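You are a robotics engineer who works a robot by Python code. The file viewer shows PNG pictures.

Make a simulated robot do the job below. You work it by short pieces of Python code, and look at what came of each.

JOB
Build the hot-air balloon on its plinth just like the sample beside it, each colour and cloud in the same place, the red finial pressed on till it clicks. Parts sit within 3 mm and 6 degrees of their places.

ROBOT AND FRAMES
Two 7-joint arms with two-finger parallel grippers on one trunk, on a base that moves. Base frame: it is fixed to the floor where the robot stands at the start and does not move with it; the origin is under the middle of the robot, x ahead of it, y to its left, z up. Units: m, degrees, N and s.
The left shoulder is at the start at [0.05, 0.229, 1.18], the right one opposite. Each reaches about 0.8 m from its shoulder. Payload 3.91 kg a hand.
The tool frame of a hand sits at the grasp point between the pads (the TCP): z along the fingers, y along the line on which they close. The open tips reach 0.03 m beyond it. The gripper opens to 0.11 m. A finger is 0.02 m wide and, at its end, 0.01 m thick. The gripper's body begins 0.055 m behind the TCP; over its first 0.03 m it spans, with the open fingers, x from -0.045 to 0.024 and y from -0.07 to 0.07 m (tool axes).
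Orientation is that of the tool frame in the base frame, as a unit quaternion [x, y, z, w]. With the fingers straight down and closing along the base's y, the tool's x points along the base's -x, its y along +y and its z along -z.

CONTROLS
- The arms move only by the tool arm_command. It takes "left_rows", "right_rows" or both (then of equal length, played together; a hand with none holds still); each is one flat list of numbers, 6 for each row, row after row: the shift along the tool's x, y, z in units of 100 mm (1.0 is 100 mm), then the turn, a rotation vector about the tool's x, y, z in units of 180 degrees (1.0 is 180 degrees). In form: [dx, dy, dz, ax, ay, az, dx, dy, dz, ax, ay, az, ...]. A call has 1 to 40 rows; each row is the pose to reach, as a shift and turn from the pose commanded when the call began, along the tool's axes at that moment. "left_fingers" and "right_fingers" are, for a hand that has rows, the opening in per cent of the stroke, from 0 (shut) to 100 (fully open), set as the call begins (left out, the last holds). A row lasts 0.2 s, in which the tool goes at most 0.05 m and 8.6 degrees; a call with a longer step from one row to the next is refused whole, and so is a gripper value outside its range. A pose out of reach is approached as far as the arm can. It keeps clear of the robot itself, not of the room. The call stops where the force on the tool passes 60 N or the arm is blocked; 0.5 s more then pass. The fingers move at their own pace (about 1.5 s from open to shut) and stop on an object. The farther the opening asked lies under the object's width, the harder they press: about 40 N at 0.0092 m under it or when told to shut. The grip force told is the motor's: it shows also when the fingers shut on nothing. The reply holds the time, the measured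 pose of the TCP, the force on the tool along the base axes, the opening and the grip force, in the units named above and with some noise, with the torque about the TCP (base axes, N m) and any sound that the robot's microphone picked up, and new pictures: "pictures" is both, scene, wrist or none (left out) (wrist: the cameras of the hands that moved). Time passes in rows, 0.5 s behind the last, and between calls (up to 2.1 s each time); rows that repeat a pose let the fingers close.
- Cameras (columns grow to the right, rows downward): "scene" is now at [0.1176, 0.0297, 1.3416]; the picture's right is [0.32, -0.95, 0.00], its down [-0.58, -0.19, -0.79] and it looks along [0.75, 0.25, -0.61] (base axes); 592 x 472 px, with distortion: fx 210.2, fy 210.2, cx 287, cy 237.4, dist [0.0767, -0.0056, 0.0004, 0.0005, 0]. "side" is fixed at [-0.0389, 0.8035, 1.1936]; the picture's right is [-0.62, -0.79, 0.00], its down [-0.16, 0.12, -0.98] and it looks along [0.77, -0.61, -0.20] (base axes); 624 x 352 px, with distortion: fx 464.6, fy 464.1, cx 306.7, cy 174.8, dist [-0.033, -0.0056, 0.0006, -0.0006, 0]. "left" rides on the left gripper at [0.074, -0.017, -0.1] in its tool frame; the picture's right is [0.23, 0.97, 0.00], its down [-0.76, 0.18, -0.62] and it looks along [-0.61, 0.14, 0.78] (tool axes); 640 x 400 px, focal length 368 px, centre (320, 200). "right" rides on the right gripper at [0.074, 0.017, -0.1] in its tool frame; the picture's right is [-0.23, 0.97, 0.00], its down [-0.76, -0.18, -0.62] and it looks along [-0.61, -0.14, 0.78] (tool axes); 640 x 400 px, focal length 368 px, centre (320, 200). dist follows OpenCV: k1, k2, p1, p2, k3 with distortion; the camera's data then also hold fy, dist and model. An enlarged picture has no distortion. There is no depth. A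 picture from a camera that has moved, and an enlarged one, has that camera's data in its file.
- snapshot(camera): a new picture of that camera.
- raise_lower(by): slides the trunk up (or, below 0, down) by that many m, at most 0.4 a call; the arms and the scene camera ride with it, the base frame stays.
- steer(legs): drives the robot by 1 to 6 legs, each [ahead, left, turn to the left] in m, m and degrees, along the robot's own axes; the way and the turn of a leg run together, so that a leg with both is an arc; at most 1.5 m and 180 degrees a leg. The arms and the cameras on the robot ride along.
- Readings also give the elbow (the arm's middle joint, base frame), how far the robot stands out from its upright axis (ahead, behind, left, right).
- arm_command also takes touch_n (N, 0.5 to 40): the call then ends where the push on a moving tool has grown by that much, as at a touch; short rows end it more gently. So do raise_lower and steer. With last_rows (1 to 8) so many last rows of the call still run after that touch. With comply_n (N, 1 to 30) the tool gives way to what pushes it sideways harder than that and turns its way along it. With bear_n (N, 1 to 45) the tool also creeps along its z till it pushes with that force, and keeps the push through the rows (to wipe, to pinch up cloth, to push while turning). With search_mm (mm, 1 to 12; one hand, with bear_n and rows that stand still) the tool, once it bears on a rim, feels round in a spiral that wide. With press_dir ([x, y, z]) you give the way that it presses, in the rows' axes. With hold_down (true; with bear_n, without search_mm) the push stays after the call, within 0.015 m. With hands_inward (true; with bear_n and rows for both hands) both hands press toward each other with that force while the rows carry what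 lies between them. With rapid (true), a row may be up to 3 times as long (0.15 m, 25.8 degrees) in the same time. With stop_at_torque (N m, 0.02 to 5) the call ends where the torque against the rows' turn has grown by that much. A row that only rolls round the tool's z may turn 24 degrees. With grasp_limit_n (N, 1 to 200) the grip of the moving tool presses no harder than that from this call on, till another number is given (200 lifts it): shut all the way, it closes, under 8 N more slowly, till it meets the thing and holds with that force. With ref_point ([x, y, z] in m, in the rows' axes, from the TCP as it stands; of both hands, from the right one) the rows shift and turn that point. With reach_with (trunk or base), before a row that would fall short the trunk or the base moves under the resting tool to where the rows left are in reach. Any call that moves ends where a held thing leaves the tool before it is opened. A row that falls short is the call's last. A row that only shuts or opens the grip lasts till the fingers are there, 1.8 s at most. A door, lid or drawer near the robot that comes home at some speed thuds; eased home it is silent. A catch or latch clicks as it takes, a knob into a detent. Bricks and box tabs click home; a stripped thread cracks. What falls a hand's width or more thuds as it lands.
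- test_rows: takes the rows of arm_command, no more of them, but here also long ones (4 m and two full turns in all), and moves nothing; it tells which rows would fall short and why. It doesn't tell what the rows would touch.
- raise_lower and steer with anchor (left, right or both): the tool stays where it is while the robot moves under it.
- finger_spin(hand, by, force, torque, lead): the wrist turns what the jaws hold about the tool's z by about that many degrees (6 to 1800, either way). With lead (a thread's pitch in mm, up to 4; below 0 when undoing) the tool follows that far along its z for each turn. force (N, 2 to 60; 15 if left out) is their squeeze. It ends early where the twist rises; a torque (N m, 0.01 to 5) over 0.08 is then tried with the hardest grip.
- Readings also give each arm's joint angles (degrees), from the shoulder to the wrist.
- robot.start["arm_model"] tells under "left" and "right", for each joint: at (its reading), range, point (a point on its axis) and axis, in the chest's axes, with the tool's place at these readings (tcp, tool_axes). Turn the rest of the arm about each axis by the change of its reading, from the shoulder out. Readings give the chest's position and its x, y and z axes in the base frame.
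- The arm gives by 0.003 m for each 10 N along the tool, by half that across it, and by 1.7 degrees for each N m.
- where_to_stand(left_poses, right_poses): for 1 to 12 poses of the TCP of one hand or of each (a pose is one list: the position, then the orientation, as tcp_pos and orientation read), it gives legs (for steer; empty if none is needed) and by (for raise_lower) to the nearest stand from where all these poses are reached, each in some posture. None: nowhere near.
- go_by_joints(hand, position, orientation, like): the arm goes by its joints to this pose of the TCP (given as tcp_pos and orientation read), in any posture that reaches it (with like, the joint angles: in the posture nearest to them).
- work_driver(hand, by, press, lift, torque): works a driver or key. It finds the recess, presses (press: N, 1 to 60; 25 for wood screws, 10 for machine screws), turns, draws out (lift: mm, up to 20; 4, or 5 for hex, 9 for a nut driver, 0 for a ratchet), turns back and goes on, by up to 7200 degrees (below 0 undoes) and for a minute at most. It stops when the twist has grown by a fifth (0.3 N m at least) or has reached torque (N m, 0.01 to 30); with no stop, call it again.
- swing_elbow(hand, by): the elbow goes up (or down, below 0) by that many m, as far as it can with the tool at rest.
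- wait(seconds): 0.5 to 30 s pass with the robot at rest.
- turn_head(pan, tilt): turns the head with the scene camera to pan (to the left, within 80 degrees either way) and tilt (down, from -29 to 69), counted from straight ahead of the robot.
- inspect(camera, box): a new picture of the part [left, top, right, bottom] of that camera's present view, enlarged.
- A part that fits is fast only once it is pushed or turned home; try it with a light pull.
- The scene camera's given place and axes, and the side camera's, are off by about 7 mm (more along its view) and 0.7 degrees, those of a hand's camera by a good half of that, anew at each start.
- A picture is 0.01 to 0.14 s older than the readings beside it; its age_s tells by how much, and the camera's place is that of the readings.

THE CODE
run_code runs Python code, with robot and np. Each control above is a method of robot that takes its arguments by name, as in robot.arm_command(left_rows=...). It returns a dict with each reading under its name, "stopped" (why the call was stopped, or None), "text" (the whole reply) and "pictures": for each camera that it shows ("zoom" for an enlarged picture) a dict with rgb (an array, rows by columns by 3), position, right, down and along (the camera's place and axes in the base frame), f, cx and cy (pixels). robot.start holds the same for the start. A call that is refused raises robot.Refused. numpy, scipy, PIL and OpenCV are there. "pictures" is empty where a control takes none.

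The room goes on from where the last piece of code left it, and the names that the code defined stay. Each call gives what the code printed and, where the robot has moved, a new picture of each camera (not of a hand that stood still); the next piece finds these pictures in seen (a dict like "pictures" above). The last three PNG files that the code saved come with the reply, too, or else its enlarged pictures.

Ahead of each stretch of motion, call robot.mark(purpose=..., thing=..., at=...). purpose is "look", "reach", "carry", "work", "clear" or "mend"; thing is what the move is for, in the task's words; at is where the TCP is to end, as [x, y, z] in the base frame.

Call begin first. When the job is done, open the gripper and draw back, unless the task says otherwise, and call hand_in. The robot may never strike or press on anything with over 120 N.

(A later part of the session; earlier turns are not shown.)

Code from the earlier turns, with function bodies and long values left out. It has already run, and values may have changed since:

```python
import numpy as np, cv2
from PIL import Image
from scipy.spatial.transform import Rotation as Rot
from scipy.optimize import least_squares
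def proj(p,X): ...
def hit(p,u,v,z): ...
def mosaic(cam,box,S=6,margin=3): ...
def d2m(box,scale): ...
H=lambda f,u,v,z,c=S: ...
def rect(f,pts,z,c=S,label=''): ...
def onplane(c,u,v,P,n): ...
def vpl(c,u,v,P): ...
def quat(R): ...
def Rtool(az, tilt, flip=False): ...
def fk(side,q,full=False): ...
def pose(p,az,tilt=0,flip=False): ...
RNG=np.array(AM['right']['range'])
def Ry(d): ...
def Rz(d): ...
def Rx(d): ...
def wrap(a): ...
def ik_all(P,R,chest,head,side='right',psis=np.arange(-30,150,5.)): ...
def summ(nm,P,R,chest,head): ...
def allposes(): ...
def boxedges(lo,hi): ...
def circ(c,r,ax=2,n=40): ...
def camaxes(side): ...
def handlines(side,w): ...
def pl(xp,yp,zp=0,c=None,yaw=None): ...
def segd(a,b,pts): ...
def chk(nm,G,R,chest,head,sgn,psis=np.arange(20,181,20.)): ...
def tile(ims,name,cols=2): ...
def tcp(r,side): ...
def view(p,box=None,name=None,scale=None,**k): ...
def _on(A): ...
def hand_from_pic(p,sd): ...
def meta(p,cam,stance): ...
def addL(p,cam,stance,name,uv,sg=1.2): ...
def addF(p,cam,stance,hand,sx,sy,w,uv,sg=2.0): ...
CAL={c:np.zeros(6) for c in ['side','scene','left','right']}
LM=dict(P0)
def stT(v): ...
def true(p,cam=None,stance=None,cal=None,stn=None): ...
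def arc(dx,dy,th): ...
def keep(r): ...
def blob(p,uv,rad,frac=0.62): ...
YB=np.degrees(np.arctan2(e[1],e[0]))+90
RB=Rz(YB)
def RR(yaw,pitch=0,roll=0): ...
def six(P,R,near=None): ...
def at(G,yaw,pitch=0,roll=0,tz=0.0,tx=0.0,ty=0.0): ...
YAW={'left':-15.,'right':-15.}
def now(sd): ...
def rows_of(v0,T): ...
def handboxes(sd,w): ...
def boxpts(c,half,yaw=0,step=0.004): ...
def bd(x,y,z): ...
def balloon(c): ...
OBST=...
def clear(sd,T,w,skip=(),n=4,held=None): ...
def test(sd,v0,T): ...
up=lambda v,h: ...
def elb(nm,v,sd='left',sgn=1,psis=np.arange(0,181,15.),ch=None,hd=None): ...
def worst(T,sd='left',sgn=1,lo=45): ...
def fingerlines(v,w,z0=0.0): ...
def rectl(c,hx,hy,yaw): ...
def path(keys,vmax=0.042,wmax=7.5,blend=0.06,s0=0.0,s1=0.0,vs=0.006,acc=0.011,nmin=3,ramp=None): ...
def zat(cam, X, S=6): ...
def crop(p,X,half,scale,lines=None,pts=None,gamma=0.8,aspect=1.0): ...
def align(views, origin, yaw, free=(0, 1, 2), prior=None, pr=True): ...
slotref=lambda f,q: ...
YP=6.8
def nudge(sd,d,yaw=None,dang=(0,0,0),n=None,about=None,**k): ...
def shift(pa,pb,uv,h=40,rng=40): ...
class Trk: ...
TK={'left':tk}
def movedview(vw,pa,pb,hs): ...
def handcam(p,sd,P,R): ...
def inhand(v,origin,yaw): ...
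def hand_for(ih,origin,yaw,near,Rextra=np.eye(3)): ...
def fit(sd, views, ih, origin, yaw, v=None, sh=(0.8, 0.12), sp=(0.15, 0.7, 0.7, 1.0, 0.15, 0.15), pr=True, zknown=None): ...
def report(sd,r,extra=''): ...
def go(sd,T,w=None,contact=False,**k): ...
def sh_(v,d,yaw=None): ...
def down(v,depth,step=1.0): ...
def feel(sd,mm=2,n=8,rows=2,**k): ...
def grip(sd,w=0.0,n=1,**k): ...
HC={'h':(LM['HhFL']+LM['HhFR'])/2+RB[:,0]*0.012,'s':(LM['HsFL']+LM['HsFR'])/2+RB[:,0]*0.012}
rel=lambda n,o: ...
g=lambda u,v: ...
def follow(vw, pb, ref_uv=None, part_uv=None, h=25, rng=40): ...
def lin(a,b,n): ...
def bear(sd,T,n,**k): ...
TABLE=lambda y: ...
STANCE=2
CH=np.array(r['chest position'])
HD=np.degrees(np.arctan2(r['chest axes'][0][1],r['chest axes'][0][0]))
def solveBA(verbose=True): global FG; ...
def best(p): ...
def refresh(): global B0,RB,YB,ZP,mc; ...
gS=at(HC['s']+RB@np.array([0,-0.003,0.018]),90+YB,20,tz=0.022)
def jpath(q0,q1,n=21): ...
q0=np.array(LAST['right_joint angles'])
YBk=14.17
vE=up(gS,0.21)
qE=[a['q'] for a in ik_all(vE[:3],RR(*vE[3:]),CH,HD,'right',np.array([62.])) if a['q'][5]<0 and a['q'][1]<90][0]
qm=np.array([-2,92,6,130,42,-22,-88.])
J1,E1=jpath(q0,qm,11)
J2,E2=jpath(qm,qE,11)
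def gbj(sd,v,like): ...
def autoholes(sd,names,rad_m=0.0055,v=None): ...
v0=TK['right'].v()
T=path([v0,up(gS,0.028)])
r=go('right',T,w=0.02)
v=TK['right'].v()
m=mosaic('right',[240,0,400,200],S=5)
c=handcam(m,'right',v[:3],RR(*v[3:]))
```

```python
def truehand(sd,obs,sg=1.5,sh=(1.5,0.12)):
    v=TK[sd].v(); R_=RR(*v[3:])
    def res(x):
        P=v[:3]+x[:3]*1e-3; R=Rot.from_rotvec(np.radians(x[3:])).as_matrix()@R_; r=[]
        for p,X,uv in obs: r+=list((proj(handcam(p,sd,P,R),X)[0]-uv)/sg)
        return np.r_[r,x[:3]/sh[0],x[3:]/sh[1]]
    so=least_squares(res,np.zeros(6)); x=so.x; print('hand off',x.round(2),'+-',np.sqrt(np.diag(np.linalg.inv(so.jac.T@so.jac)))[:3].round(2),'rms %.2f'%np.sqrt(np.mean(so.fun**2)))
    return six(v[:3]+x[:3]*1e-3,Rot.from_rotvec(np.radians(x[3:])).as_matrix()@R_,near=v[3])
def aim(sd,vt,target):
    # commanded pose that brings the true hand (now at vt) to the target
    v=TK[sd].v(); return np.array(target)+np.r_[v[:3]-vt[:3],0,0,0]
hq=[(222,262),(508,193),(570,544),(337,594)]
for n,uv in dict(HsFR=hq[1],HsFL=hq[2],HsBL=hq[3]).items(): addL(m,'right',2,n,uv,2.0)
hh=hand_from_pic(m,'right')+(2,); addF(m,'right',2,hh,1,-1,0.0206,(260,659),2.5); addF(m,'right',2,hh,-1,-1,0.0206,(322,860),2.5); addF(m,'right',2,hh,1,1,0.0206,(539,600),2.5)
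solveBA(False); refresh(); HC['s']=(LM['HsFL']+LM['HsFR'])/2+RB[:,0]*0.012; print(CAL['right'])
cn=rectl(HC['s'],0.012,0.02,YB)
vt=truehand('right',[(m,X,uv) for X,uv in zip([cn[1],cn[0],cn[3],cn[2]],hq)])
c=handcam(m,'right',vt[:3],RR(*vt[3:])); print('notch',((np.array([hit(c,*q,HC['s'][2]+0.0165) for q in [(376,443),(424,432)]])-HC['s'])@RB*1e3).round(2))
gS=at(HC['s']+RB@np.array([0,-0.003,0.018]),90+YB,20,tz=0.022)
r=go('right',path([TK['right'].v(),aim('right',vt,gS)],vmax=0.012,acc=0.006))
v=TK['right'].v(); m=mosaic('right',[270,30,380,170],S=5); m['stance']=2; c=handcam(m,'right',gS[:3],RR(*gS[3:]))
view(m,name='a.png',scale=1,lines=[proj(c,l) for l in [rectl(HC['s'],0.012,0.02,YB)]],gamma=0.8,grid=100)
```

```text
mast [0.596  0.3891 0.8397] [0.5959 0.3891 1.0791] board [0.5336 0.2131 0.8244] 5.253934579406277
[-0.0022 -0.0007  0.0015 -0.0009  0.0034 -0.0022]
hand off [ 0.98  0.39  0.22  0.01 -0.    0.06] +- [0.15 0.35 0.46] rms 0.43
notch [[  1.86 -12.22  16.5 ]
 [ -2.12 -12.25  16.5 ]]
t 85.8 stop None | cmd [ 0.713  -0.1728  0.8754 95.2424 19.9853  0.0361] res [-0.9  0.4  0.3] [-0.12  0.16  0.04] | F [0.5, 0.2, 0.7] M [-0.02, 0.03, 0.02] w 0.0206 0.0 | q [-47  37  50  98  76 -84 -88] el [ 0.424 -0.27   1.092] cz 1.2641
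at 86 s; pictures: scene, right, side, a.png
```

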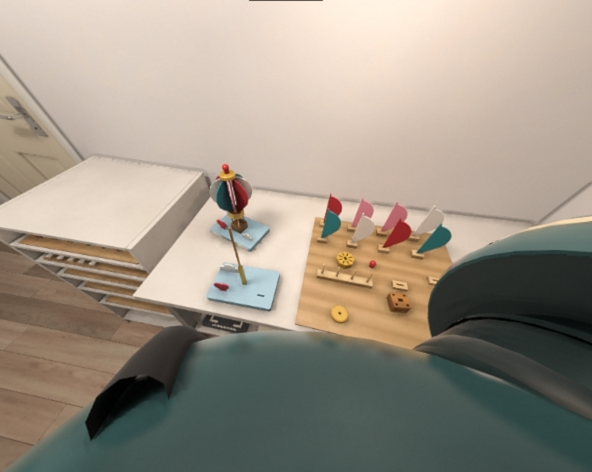

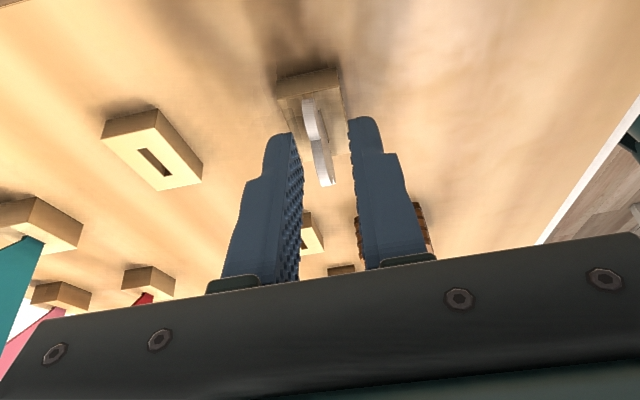

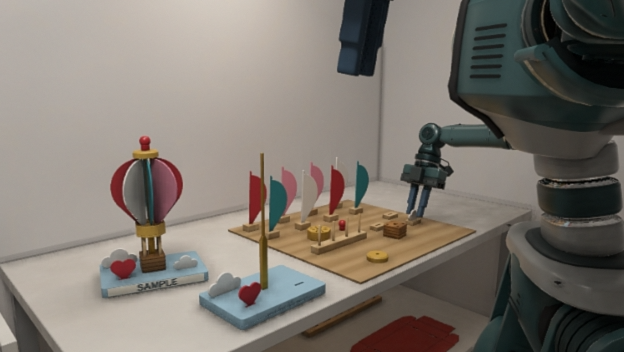

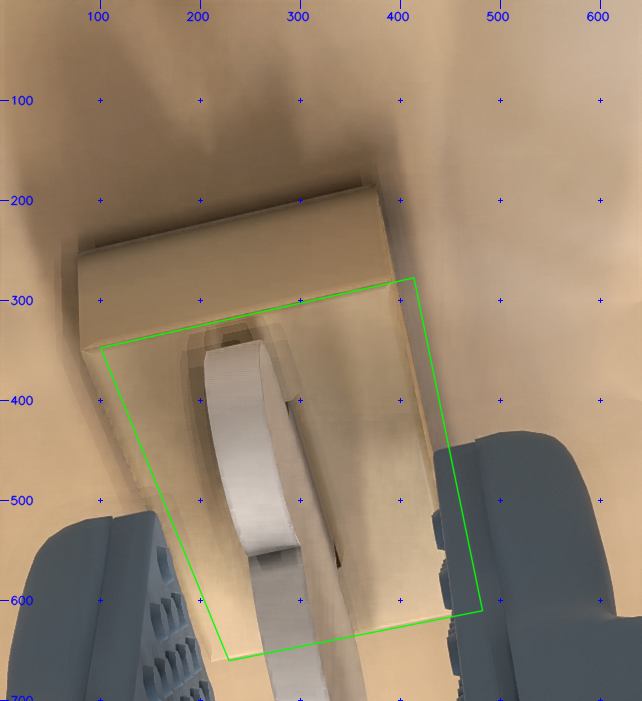

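```python
vt=truehand('right',[(m,X,uv) for X,uv in zip([cn[1],cn[0],cn[2]],[(82,351),(394,283),(211,662)])])
def seen_at(sd,vt,sp=0.0004): 
    z=TK[sd].meas(vt[:3],TK[sd].R,sp,1.0); print('tracker',TK[sd].v().round(4))
seen_at('right',vt)
v=TK['right'].v(); off=(HC['s']-v[:3])@RR(*v[3:]); print(off*1e3)
v1=v.copy(); v1[:3]+=RR(*v[3:])[:,1]*off[1]
r=go('right',[v1,v1,v1],w=0.0,grasp_limit_n=25)
ihS=inhand(vt,HC['s']-[0,0,0.0107],YB); ihS[0][1]=0; ihS=(ihS[0],RR(90,20).T); print(ihS[0])
del OBST['small']
v0=TK['right'].v(); pS=hand_for(ihS,LM['slR'],YP,97)
T=path([v0,up(v0,0.1),up(pS,0.1),up(pS,0.004)],blend=[0.07,0.07],s0=0.012,s1=0.012,vs=0.005)
print(len(T),clear('right',T[4:],0.004,held=([-0.03,-0.002,0.0],[0.035,0.002,0.05])),[int(x) for x in [min(worst(T,'right',-1))]]); tt=test('right',v0,T); print(tt)
robot.mark(purpose='carry',thing='small cloud',at=[float(x) for x in up(pS,-0.012)[:3]])
if 'every row' in tt and 0.002<r['right_grip_width']<0.005: r=go('right',T)
```

```text
hand off [-0.28 -0.12  0.46  0.02 -0.02  0.09] +- [0.11 0.42 0.44] rms 0.47
tracker [ 0.7129 -0.1728  0.8756 95.2378 19.9789  0.0387]
[ 3.1002 -1.3959 40.0864]
t 86.9 stop None | cmd [ 0.7142 -0.1727  0.8756 95.2408 19.9729  0.0587] res [-0.5  0.4  0.1] [-0.06  0.12  0.08] | F [0.4, -0.5, -0.1] M [-0.01, -0.03, 0.0] w 0.0027 39.4 | q [-47  37  50  97  76 -84 -88] el [ 0.424 -0.27   1.091] cz 1.2641
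[0.0068 0.     0.0504]
24 ['plinth-held 0', 'mast-held 29', 'holders-held 36', 'board-held 49'] [136]
every row is in reach
t 92.0 stop None | cmd [ 0.5758  0.3176  0.8932 96.7956 19.9987 -0.0257] res [ 0.1 -0.1 -1.2] [ 0.17 -0.15 -0.12] | F [-0.5, 0.4, -0.1] M [0.01, 0.01, -0.03] w 0.0027 25.0 | q [ 18  27 -41 114  35 -87  -6] el [ 0.574 -0.038  1.001] cz 1.2636
at 92 s; pictures: scene, right, side
```

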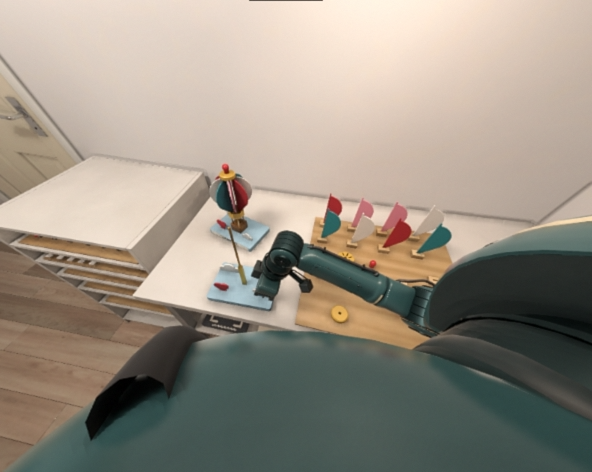

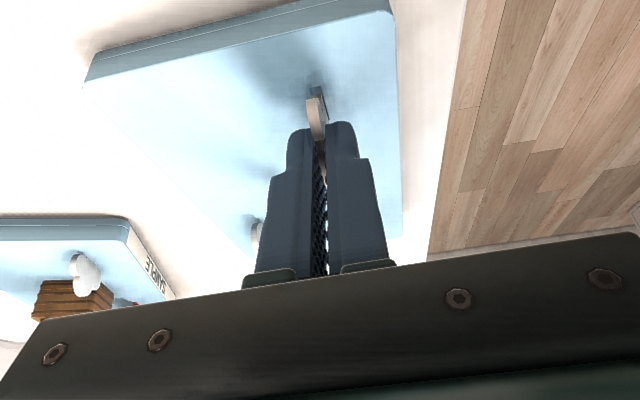

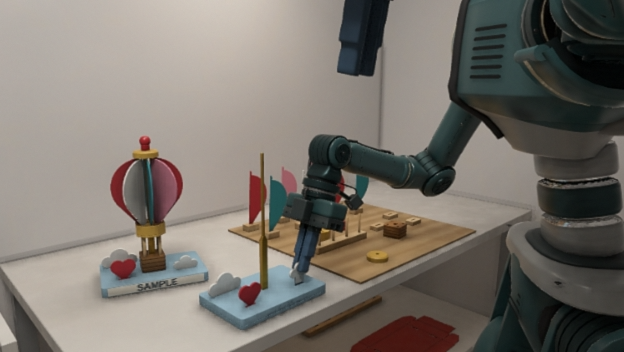

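```python
X=LM['slR']+[0,0,0.006]
ps=zat('side',X); pl_=zat('left',X); ph=zat('right',X)
i1,f1=crop(ps,X,55,5); i2,f2=crop(pl_,X,68.75,4); ph_im=view(ph,scale=1.375,grid=0,gamma=0.8); f3=d2m([0,0],1.375)
tile([i1,i2],'a.png'); Image.fromarray(ph_im).save('b.png'); print(i1.shape,i2.shape)
```

```text
(550, 550, 3) (548, 548, 3)
at 92 s; pictures: a.png, b.png
```

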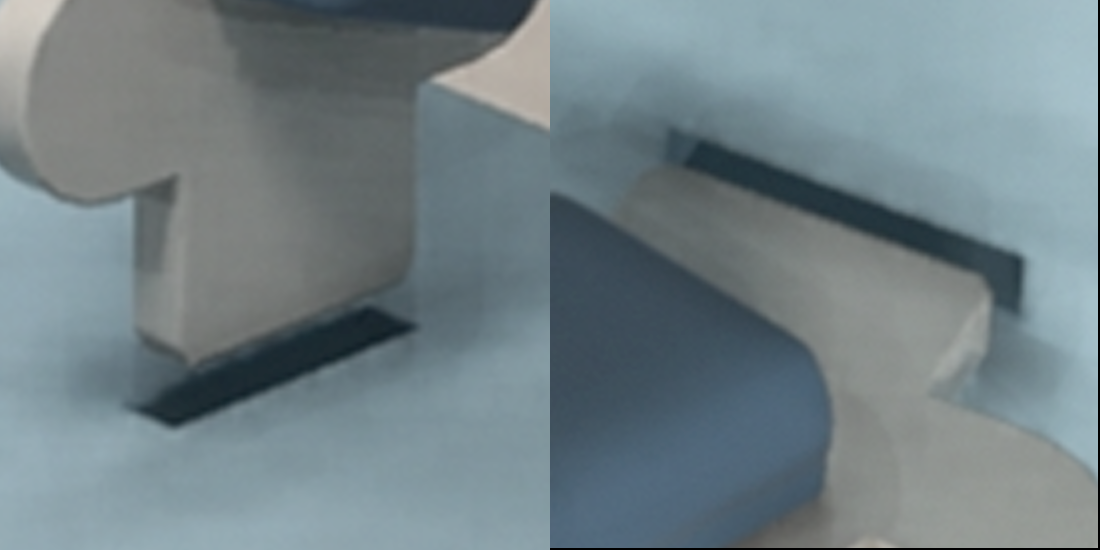

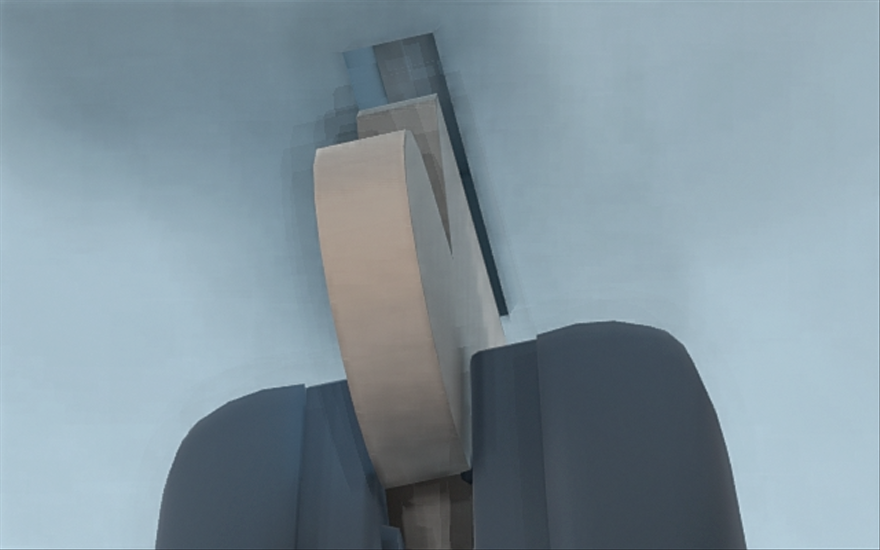

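```python
g=lambda u,v:f2(u-550,v)
vs_=(ps,slotref(f1,[(127,407),(372,305),(419,327),(175,429)]),[((-2,10,12),f1(179,173)),((-2,-10,12),f1(418,86)),((2,10,1.2),f1(136,331)),((-2,8.8,0),f1(193,366)),((-2,-8.8,0),f1(402,282))],0.6)
vl_=(pl_,slotref(g,[(1021,315),None,(668,127),(1026,258)]),[((-2,-8.8,0),g(665,164)),((-2,8.8,0),g(979,273)),((-2,10,1.2),g(991,293))],0.8)
vh_=(ph,slotref(f3,[None,(342,52),(433,32),(510,314)]),[((2,-10,1.2),f3(358,116)),((-2,-10,1.2),f3(437,98))],1.2)
for V in ([vs_,vl_],[vs_,vh_],[vs_,vl_,vh_]): d,ih2,vt=fit('right',V,ihS,LM['slR'],YP,sh=(1.5,0.12))
```

```text
offset [-0.16 -0.15  3.57  0.39  0.05 -0.01] +- [0.23 0.18 0.21 0.41 0.19 0.18] | rms 0.76 max 2.5 hand [-0.25 -0.16 -0.23  0.    0.03  0.  ] part [-0.   -0.03 -0.05  0.39  0.05  0.  ]
offset [-0.1  -0.13  3.51  0.8   0.06 -0.04] +- [0.07 0.12 0.1  0.43 0.19 0.18] | rms 0.63 max 2.1 hand [-0.13 -0.3  -0.51 -0.02  0.04  0.01] part [-0.03  0.16  0.18  0.81  0.05 -0.03]
offset [-0.13 -0.2   3.5   0.46  0.05 -0.02] +- [0.07 0.09 0.09 0.39 0.19 0.17] | rms 0.69 max 2.5 hand [-0.15 -0.33 -0.48 -0.01  0.03  0.01] part [-0.05  0.12  0.14  0.47  0.05 -0.02]
at 92 s; pictures: none, as the robot has not moved
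```

```python
def insert(sd,corr,h,depth,step=1.5,tn=8,over=2.0,mm=2,bn=8,dang=None,about=None,auto=True):
    v0=TK[sd].v(); v1=sh_(v0,[corr[0],corr[1],-max(h-1.0,0.3)])
    if dang is not None:
        loc=(np.array(about)-v0[:3])@RR(*v0[3:]); v1[3:]+=dang; v1[:3]+=RR(*v0[3:])@loc-RR(*v1[3:])@loc
    rest=h+depth+over-max(h-1.0,0.3)
    T=lin(v0,v1,max(2,int(np.ceil(max(h-1,np.hypot(*corr))/2.0))))+[sh_(v1,[0,0,-1.0]),sh_(v1,[0,0,-2.0])]; T+=down(T[-1],rest-2.0,step)
    r=go(sd,T,touch_n=tn,contact=True); dn=(v0[2]-TK[sd].v()[2])*1e3; print('went down %.1f of %.1f'%(dn,h+depth))
    if auto and r['stopped'] and dn<h+3.0:
        r=feel(sd,mm,bn); print('after feel %.1f'%((v0[2]-TK[sd].v()[2])*1e3))
    return r
r=insert('right',[0.1,0.15],3.5,12)
ps=zat('side',LM['slR']); i1,f1=crop(ps,LM['slR']+[0,0,0.008],90,3.5); Image.fromarray(i1).save('a.png')
```

```text
t 94.9 stop None | cmd [ 0.5759  0.3178  0.876  96.797  20.0298 -0.0531] res [-0.8 -0.4  2.2] [ 0.3  -0.21 -0.12] | F [-1.2, -2.1, 4.0] M [-0.09, 0.02, -0.02] w 0.0027 24.9 | q [ 17  27 -42 112  34 -84  -7] el [ 0.572 -0.043  0.997] cz 1.2637
went down 17.3 of 15.5
at 95 s; pictures: scene, right, side, a.png
```

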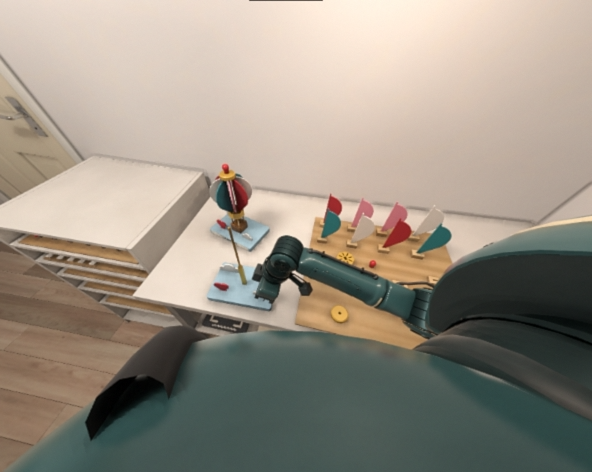

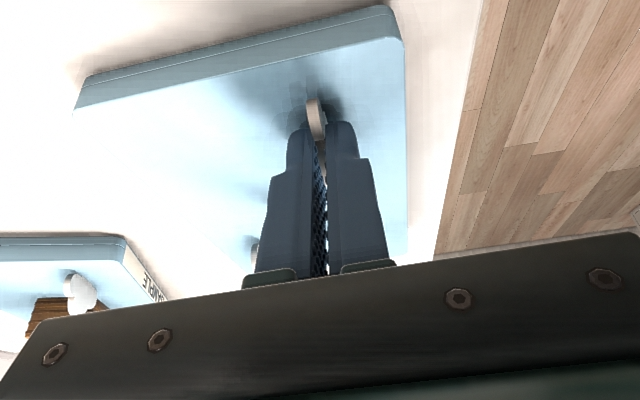

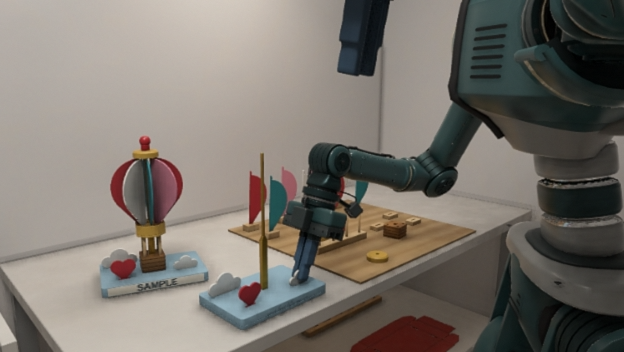

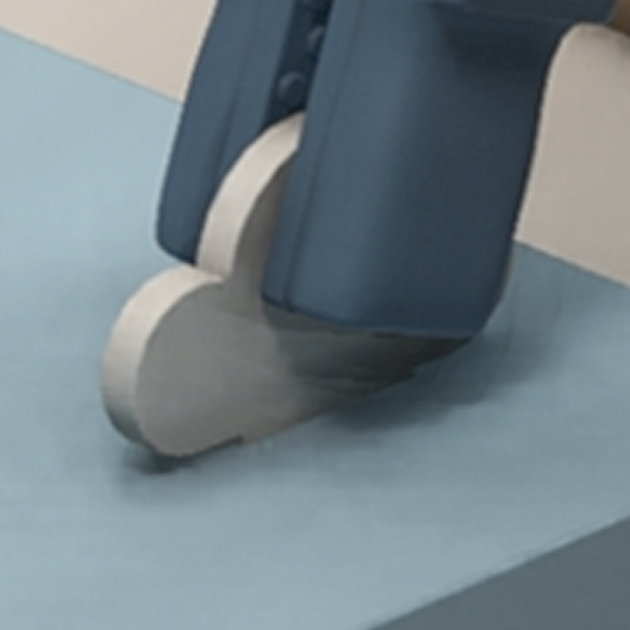

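```python
OBST['smallP']=boxpts(LM['slR']+[0,0,0.0135],[0.002,0.023,0.0135],YP)
robot.mark(purpose='clear',thing='small cloud',at=[float(x) for x in up(TK['right'].v(),0.05)[:3]])
r=grip('right',0.016)
YK=90+YBk
gP={i:at(LM['p%dt'%i]-[0,0,0.008],YK,0,tz=0.022) for i in range(1,5)}
v0=TK['right'].v(); k1=up(v0,0.075); T=path([v0,k1,up(gP[4],0.05),gP[4]],blend=[0.04,0.03],s0=0.004,s1=0.01,vs=0.005)
print(len(T),clear('right',T,0.016,n=6)); tt=test('right',v0,T); print(tt)
robot.mark(purpose='reach',thing='post',at=[float(x) for x in gP[4][:3]])
if 'every row' in tt: r=go('right',T)
v=TK['right'].v(); m=mosaic('right',[260,0,380,190],S=5); m['stance']=2; c=handcam(m,'right',v[:3],RR(*v[3:]))
pb=np.r_[LM['p4t'][:2],LM['p4b'][2]]
view(m,name='a.png',scale=0.9,lines=[proj(c,l) for l in [circ(pb,0.0033),circ(LM['p4t'],0.003)]],gamma=0.8,grid=100)
ps=zat('side',LM['slR']); ps2=zat('side',LM['slBL']); ps3=zat('side',[0.765,0.455,0.84])
tile([crop(p,X,70,2.5)[0] for p,X in [(ps,LM['slR']+[0,0,0.008]),(ps2,LM['slBL']+[0,0,0.008]),(ps3,[0.759,0.461,0.848])]],'b.png',cols=3)
```

```text
t 95.9 stop None | cmd [ 0.5759  0.3178  0.876  96.797  20.0298 -0.0531]  | F [-0.2, -0.7, -0.7] M [0.01, 0.01, -0.02] w 0.0158 0.1 | q [ 17  27 -42 112  34 -84  -6] el [ 0.572 -0.043  0.997] cz 1.2636
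17 ['post4-tip 4', 'smallP-tip 6', 'plinth-tip 10', 'post3-tip 29', 'rack-tip 30', 'post2-tip 37']
every row is in reach
t 99.8 stop None | cmd [  0.7149   0.039    0.9015 104.1735   0.0165  -0.0131] res [-0.8 -0.3  0.1] [ 0.23 -0.08  0.02] | F [-0.8, 0.1, -0.1] M [-0.02, -0.03, -0.01] w 0.0158 0.0 | q [-14  71  -8 118  62 -79 -33] el [ 0.603 -0.231  1.154] cz 1.2607
at 100 s; pictures: scene, right, side, a.png, b.png
```

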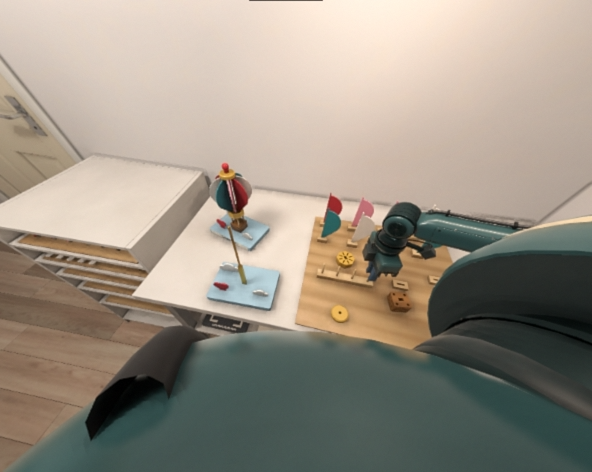

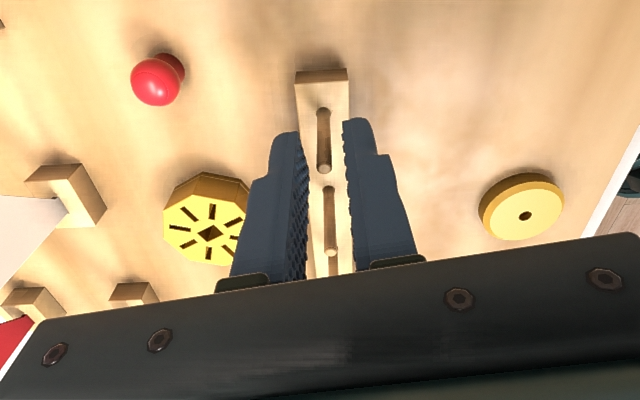

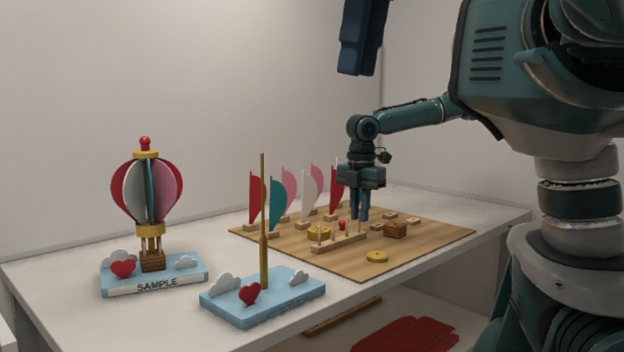

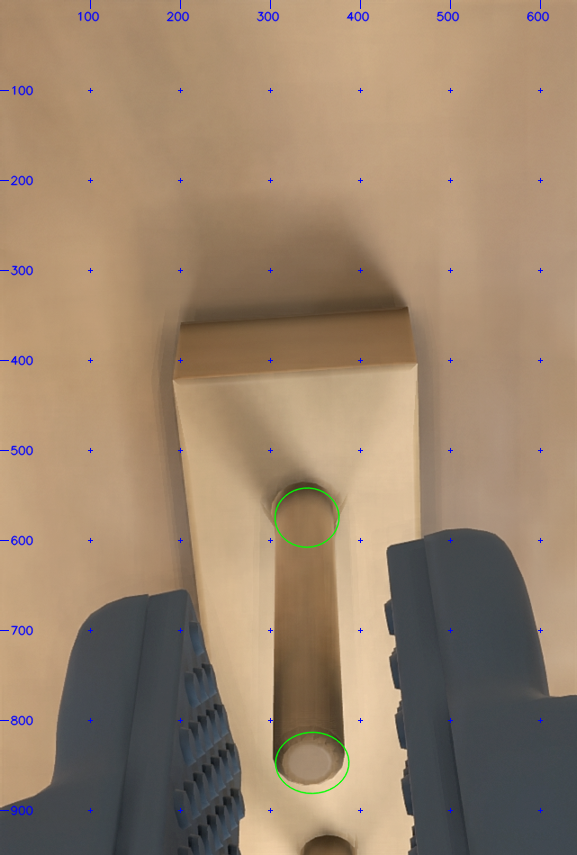

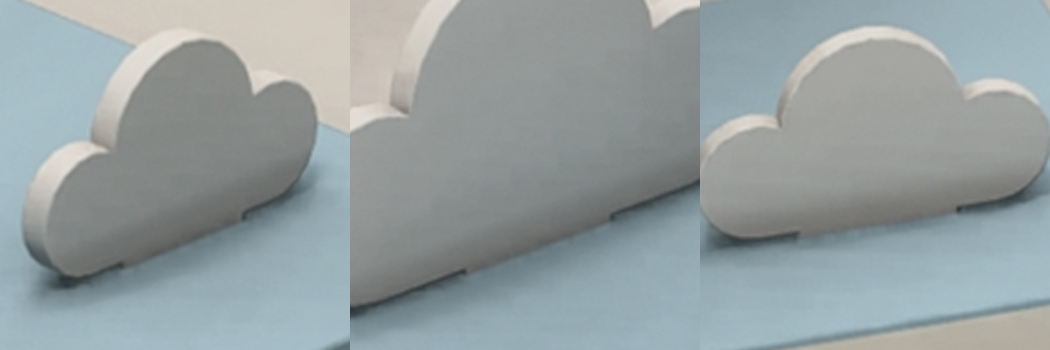

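```python
vt=truehand('right',[(m,LM['p4t'],np.array([307,761])/0.9),(m,pb,np.array([305,513])/0.9)],sg=3,sh=(0.8,0.1)); seen_at('right',vt,0.0006)
v=TK['right'].v(); off=(LM['p4t']-vt[:3])@RR(*v[3:]); print(off*1e3)
v1=v.copy(); v1[:3]+=RR(*v[3:])[:,1]*off[1]
r=go('right',[v1,v1,v1],w=0.0,grasp_limit_n=20)
PL=0.060
ihP=(np.array([off[0],0,off[2]+PL]),RR(90,0).T); print(ihP[0])
del OBST['post4']
v0=TK['right'].v(); pP=hand_for(ihP,LM['hFR'],YBk,YK)
T=path([v0,up(v0,0.052),up(pP,0.024),up(pP,0.0045)],blend=[0.015,0.012],s0=0.016,s1=0.01,vs=0.006)
print(len(T),clear('right',T[3:],0.006,held=([-0.003,-0.003,0.0],[0.003,0.003,ihP[0][2]]))); tt=test('right',v0,T); print(tt)
robot.mark(purpose='carry',thing='post',at=[float(x) for x in up(pP,-0.022)[:3]])
if 'every row' in tt and 0.003<r['right_grip_width']<0.007: r=go('right',T)
X=LM['hFR']+[0,0,0.002]; ps=zat('side',X); ph=zat('right',X)
i1,f1=crop(ps,X,40,6); i2,f2=crop(ph,X,120,2); tile([i1,i2],'a.png')
```

```text
hand off [-0.3   0.31 -0.04  0.02 -0.01  0.  ] +- [0.18 0.42 0.66] rms 0.36
tracker [  0.7149   0.0391   0.9015 104.1747   0.0166  -0.0128]
[ 0.3779 -0.2891 14.0072]
t 101.1 stop None | cmd [  0.7151   0.0391   0.9015 104.1825   0.0282  -0.0172] res [-0.5 -0.1  0. ] [ 0.17 -0.01  0.09] | F [-0.1, -0.6, 0.4] M [-0.01, 0.0, 0.03] w 0.0048 20.9 | q [-14  70  -8 118  62 -80 -33] el [ 0.603 -0.231  1.154] cz 1.2607
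[0.0004 0.     0.074 ]
12 ['basket-held 6', 'rack-held 14', 'board-held 32', 'post3-tip 32']
every row is in reach
t 103.9 stop None | cmd [  0.6649  -0.062    0.9347 104.181    0.0052  -0.0049] res [-0.9 -1.8  0.5] [ 0.09 -0.04  0.15] | F [-0.6, 0.2, 0.1] M [0.01, -0.01, -0.01] w 0.0048 20.6 | q [-52  48  39 131  58 -91 -53] el [ 0.464 -0.287  1.129] cz 1.2643
at 104 s; pictures: scene, right, side, a.png
```

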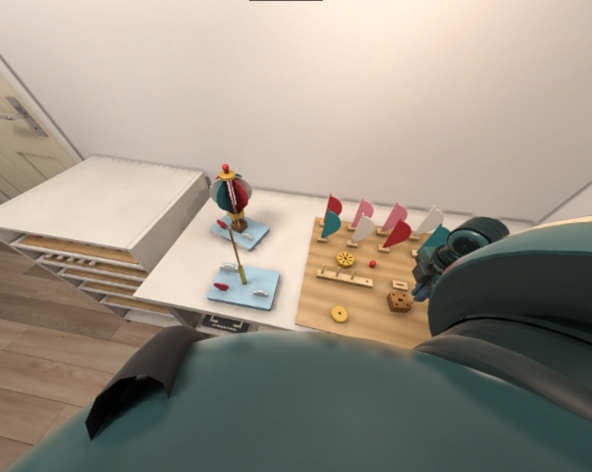

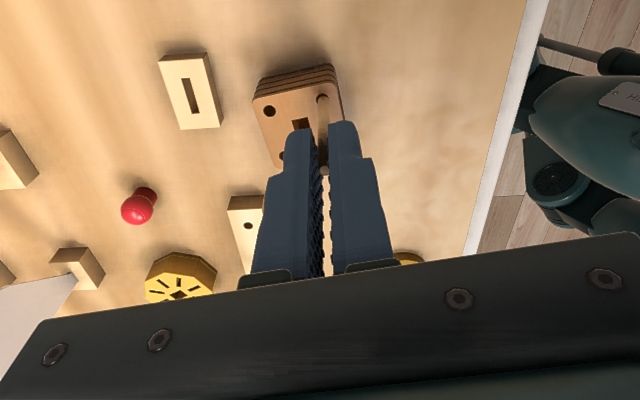

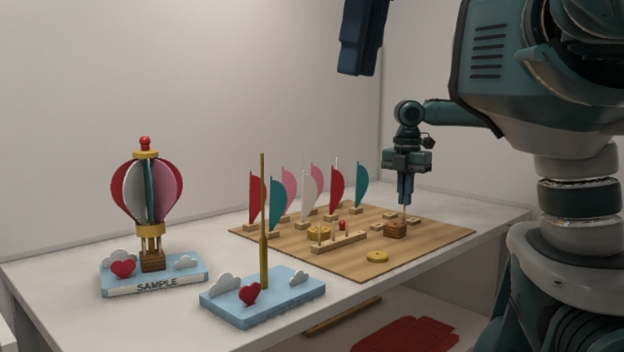

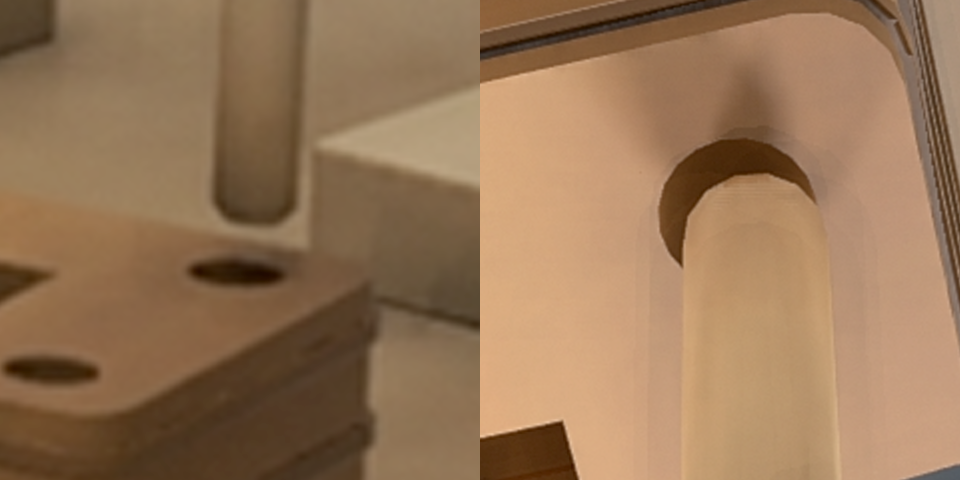

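```python
def shiftfit(p,polys,rng=25,sig=1.0,step=1.0,prior=None):
    # 2-D shift that lays projected model lines (pixels) on the picture's edges
    I=np.log(np.asarray(p['rgb']).astype(np.float32)+20); I=cv2.GaussianBlur(I,(0,0),sig); gx=cv2.Sobel(I,cv2.CV_32F,1,0,ksize=3); gy=cv2.Sobel(I,cv2.CV_32F,0,1,ksize=3)
    P=[];N=[]
    for q in polys:
        q=np.array(q); sl=np.r_[0,np.cumsum(np.linalg.norm(np.diff(q,axis=0),axis=1))]; u=np.linspace(0,sl[-1],max(3,int(sl[-1]/2)))
        a=np.c_[np.interp(u,sl,q[:,0]),np.interp(u,sl,q[:,1])]; t=np.gradient(a,axis=0); t/=np.linalg.norm(t,axis=1)[:,None]; P.append(a); N.append(np.c_[-t[:,1],t[:,0]])
    P=np.vstack(P); N=np.vstack(N).astype(np.float32)
    def score(D):
        mx=(P[None,:,0]+D[:,:1]).astype(np.float32); my=(P[None,:,1]+D[:,1:]).astype(np.float32)
        a=cv2.remap(gx,mx,my,cv2.INTER_LINEAR)*N[None,:,:1]+cv2.remap(gy,mx,my,cv2.INTER_LINEAR)*N[None,:,1:]
        return np.sqrt(np.linalg.norm(a,axis=2)).mean(1)
    g=np.arange(-rng,rng+.01,step); D=np.array(np.meshgrid(g,g)).reshape(2,-1).T+(0 if prior is None else prior); d=D[score(D).argmax()]
    g=np.arange(-step,step+.001,step/10); D=d+np.array(np.meshgrid(g,g)).reshape(2,-1).T; s_=score(D); return D[s_.argmax()],float(s_.max())
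def arc3(c,r,a0,a1,n=25):
    t=np.radians(np.linspace(a0,a1,n)); return np.array(c)+np.c_[r*np.cos(t),r*np.sin(t),0*t]
def azto(c,X): d=c['position']-X; return np.degrees(np.arctan2(d[1],d[0]))
def drawn(p,polys,uv,half,scale,gamma=0.8):
    return view(p,[int(uv[0]-half),int(uv[1]-half),int(uv[0]+half),int(uv[1]+half)],scale=scale,lines=polys,gamma=gamma,grid=0)
def measpost(hole,ih,name='a.png'):
    v=TK['right'].v(); R=RR(*v[3:]); E=v[:3]+R@ih[0]; Xh=np.array(hole); views=[]; ims=[]
    for cam in ['side','right']:
        p=zat(cam,Xh+[0,0,0.002]); c=handcam(p,'right',v[:3],R) if cam=='right' else true(p); a=azto(c,Xh)
        if cam=='right':
            hp=[proj(c,arc3(Xh,0.0033,a-75,a+75))]; pp=[proj(c,arc3(E+[0,0,0.001],0.003,a-90,a+90))]
        else:
            hp=[proj(c,arc3(Xh,0.0033,0,360))]; pp=[proj(c,arc3(E,0.002,a-80,a+80))]
        for sg in (1,-1):
            e=0.003*np.array([np.cos(np.radians(a+90*sg)),np.sin(np.radians(a+90*sg)),0]); pp.append(proj(c,[E+e+[0,0,0.0015],E+e+[0,0,0.012]]))
        rg=30 if cam=='right' else 6
        dp,sp_=shiftfit(p,pp,rg,0.8); dh,sh2=shiftfit(p,hp,rg if cam=='side' else 30,0.8)
        views.append((p,[((0,0,0),proj(c,Xh)[0]+dh)],[((0,0,1),proj(c,E+[0,0,0.001])[0]+dp)],1.0 if cam=='right' else 0.4))
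        ims.append(drawn(p,[q+dh for q in hp]+[q+dp for q in pp],proj(c,Xh+[0,0,0.003])[0]+dh,*((100,2) if cam=='right' else (33.4,6))))
        print(cam,'hole',dh.round(1),'post',dp.round(1),end='; ')
    print(); tile(ims,name)
    return fit('right',views,ih,Xh,YBk,sh=(1.2,0.12),sp=(0.15,0.6,1.0,0.3,0.15,0.1))
d,ih2,vt=measpost(LM['hFR'],ihP)
```

```text
side hole [-0.7 -0.1] post [1.5 1.5]; right hole [-7.4 12.4] post [0.4 1.1]; 
offset [-0.87 -0.65  3.87 -0.    0.01  0.01] +- [0.1  0.14 0.21 0.32 0.19 0.16] | rms 0.21 max 0.7 hand [-0.59 -0.82 -0.61 -0.01  0.01 -0.  ] part [-0.    0.12 -0.05 -0.   -0.   -0.  ]
at 104 s; pictures: a.png
```

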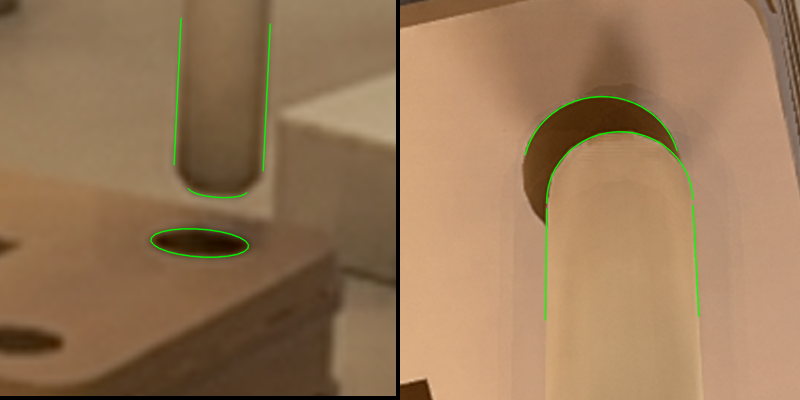

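```python
def insert(sd,corr,h,depth,yaw,step=3.0,tn=8,over=1.0,mm=2,bn=8,dang=None,about=None,auto=True,slow=3.0):
    v0=TK[sd].v(); h1=max(h-1.0,0.3); v1=sh_(v0,[corr[0],corr[1],-h1],yaw)
    if dang is not None:
        loc=(np.array(about)-v0[:3])@RR(*v0[3:]); v1[3:]+=dang; v1[:3]+=RR(*v0[3:])@loc-RR(*v1[3:])@loc
    rest=h+depth+over-h1
    T=lin(v0,v1,max(2,int(np.ceil(max(h1,np.hypot(*corr))/2.0)))); T+=down(T[-1],slow,1.5); T+=down(T[-1],rest-slow-3.0,step); T+=down(T[-1],3.0,1.5)
    r=go(sd,T,touch_n=tn,contact=True); dn=(v0[2]-TK[sd].v()[2])*1e3; print('went down %.1f of %.1f'%(dn,h+depth))
    if auto and r['stopped'] and dn<h+3.0:
        r=feel(sd,mm,bn); print('after feel %.1f'%((v0[2]-TK[sd].v()[2])*1e3))
    return r
r=insert('right',-0.85*d[:2],d[2],22,YBk,auto=False)
X=LM['bask']; ps=zat('side',X+[0,0,0.01]); ph=zat('right',X,4)
tile([crop(ps,X+[0,0,0.01],100,2)[0],view(ph,scale=1,grid=0)],'a.png')
```

```text
t 106.6 stop None | cmd [  0.6655  -0.0613   0.9079 104.1852  -0.0018  -0.0152] res [ 0.2 -0.1  2.2] [-0.07 -0.16  0.07] | F [0.8, -2.5, 5.5] M [-0.16, -0.01, -0.01] w 0.0048 20.7 | q [-51  48  33 128  55 -87 -52] el [ 0.467 -0.287  1.128] cz 1.2644
went down 26.8 of 25.9
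at 107 s; pictures: scene, right, side, a.png
```

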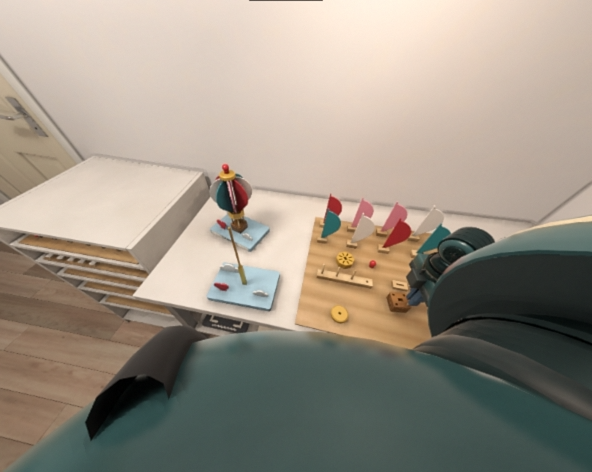

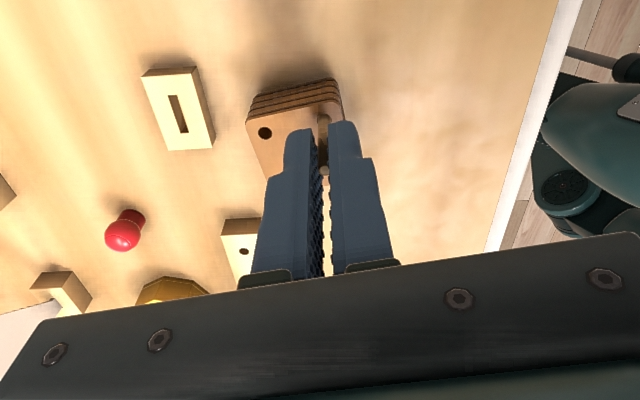

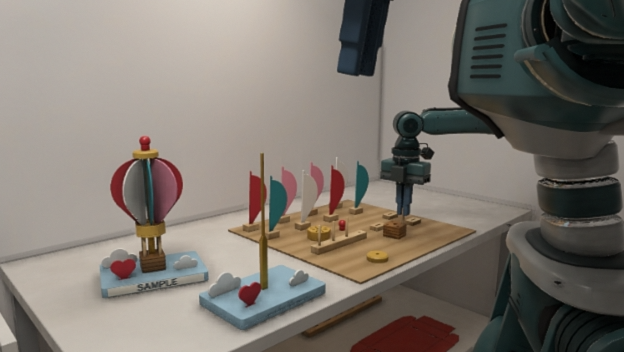

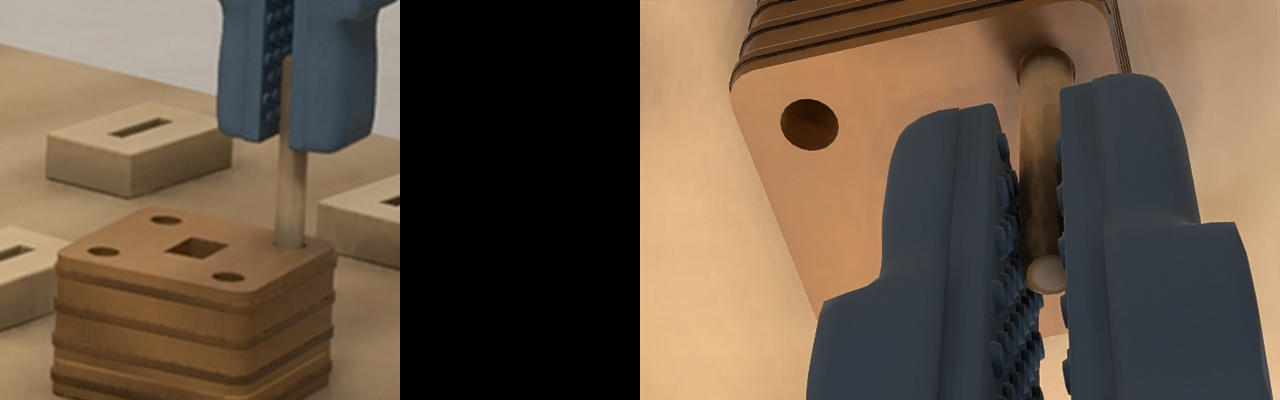

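```python
def fetchpost(i,hole,prev):
    global ihP
    robot.mark(purpose='clear',thing='post',at=[float(x) for x in up(TK['right'].v(),0.03)[:3]])
    r=grip('right',0.016); OBST['in'+prev]=boxpts(LM[prev]+[0,0,0.019],[0.003,0.003,0.019])
    v0=TK['right'].v(); T=path([v0,up(v0,0.04),up(gP[i],0.046),gP[i]],blend=[0.016,0.02],s0=0.004,s1=0.01,vs=0.005)
    cl=clear('right',T,0.016,n=3); print(len(T),cl); assert int(cl[0].split()[-1])>=3
    robot.mark(purpose='reach',thing='post',at=[float(x) for x in gP[i][:3]]); r=go('right',T); assert not r['stopped']
    v=TK['right'].v(); R=RR(*v[3:]); Xt=LM['p%dt'%i]; p=zat('right',Xt); c=handcam(p,'right',v[:3],R); a=azto(c,Xt)
    pp=[proj(c,arc3(Xt,0.002,0,360)),proj(c,arc3(Xt-[0,0,0.001],0.003,a+100,a+260))]; dp,q=shiftfit(p,pp,30,0.8)
    Xm=hit(c,*(proj(c,Xt)[0]+dp),Xt[2]); off=(Xm-v[:3])@R; print('top in tool',(off*1e3).round(2),'q',round(q,2))
    im=drawn(p,[x+dp for x in pp],proj(c,Xt)[0]+dp,100,2); Image.fromarray(im).save('b.png'); assert abs(off[1])<0.0025
    v1=v.copy(); v1[:3]+=R[:,1]*off[1]*0.7
    r=go('right',[v1,v1,v1] if abs(off[1])>0.0005 else [v],w=0.0); assert 0.003<r['right_grip_width']<0.007
    ihP=(np.array([off[0],0,off[2]+PL]),RR(90,0).T); del OBST['post%d'%i]
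    v0=TK['right'].v(); pP=hand_for(ihP,LM[hole],YBk,YK)
    T=path([v0,up(v0,0.052),up(pP,0.024),up(pP,0.0035)],blend=[0.015,0.012],s0=0.016,s1=0.01,vs=0.006)
    cl=clear('right',T[3:],0.006,held=([-0.003,-0.003,0.0],[0.003,0.003,ihP[0][2]]),skip=['basket','rack'],n=3); print(len(T),cl); assert int(cl[0].split()[-1])>=5
    robot.mark(purpose='carry',thing='post',at=[float(x) for x in up(pP,-0.022)[:3]]); r=go('right',T); assert not r['stopped']
    return measpost(LM[hole],ihP)
d,ih2,vt=fetchpost(3,'hBR','hFR')
```

```text
t 107.7 stop None | cmd [  0.6655  -0.0613   0.9079 104.1852  -0.0018  -0.0152]  | F [-0.4, 0.5, -0.1] M [0.01, -0.02, -0.04] w 0.0159 0.0 | q [-51  48  33 128  55 -87 -52] el [ 0.467 -0.287  1.128] cz 1.2642
12 ['inhFR-tip 4', 'post3-tip 4', 'basket-tip 27']
t 110.5 stop None | cmd [  0.7109   0.0839   0.9014 104.1784  -0.004    0.0071] res [-1.   0.1  0.1] [-0.1   0.08  0.09] | F [-0.4, -0.2, 0.5] M [0.02, 0.01, -0.02] w 0.0159 0.0 | q [  0  60 -17 116  56 -90 -31] el [ 0.604 -0.198  1.102] cz 1.2632
top in tool [-0.83 -0.22 14.  ] q 0.99
t 111.7 stop None | cmd [  0.7109   0.0839   0.9014 104.1784  -0.004    0.0071]  | F [-0.4, 0.6, -0.9] M [0.0, 0.02, 0.01] w 0.0046 20.8 | q [  0  60 -17 116  56 -90 -31] el [ 0.604 -0.198  1.102] cz 1.2632
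13 ['inhFR-tip 14', 'board-held 31', 'post2-tip 32']
t 114.8 stop None | cmd [  0.6924  -0.0562   0.9336 104.1722  -0.0016   0.0075] res [-0.5 -1.  -1. ] [-0.07  0.11  0.04] | F [-0.5, -0.4, 0.9] M [0.0, 0.01, -0.01] w 0.0046 20.2 | q [-49  54  36 126  61 -89 -52] el [ 0.497 -0.284  1.138] cz 1.265
side hole [-1.9 -0.1] post [0.6 5.3]; right hole [ 0.4 18.4] post [-1.6 -6.6]; 
offset [-0.27 -1.23  1.03 -0.01  0.01  0.  ] +- [0.1  0.14 0.22 0.32 0.19 0.16] | rms 0.56 max 1.3 hand [-0.   -0.98 -1.51 -0.01 -0.   -0.  ] part [ 0.03 -0.21 -0.91  0.    0.    0.  ]
at 115 s; pictures: scene, right, side, b.png, a.png
```

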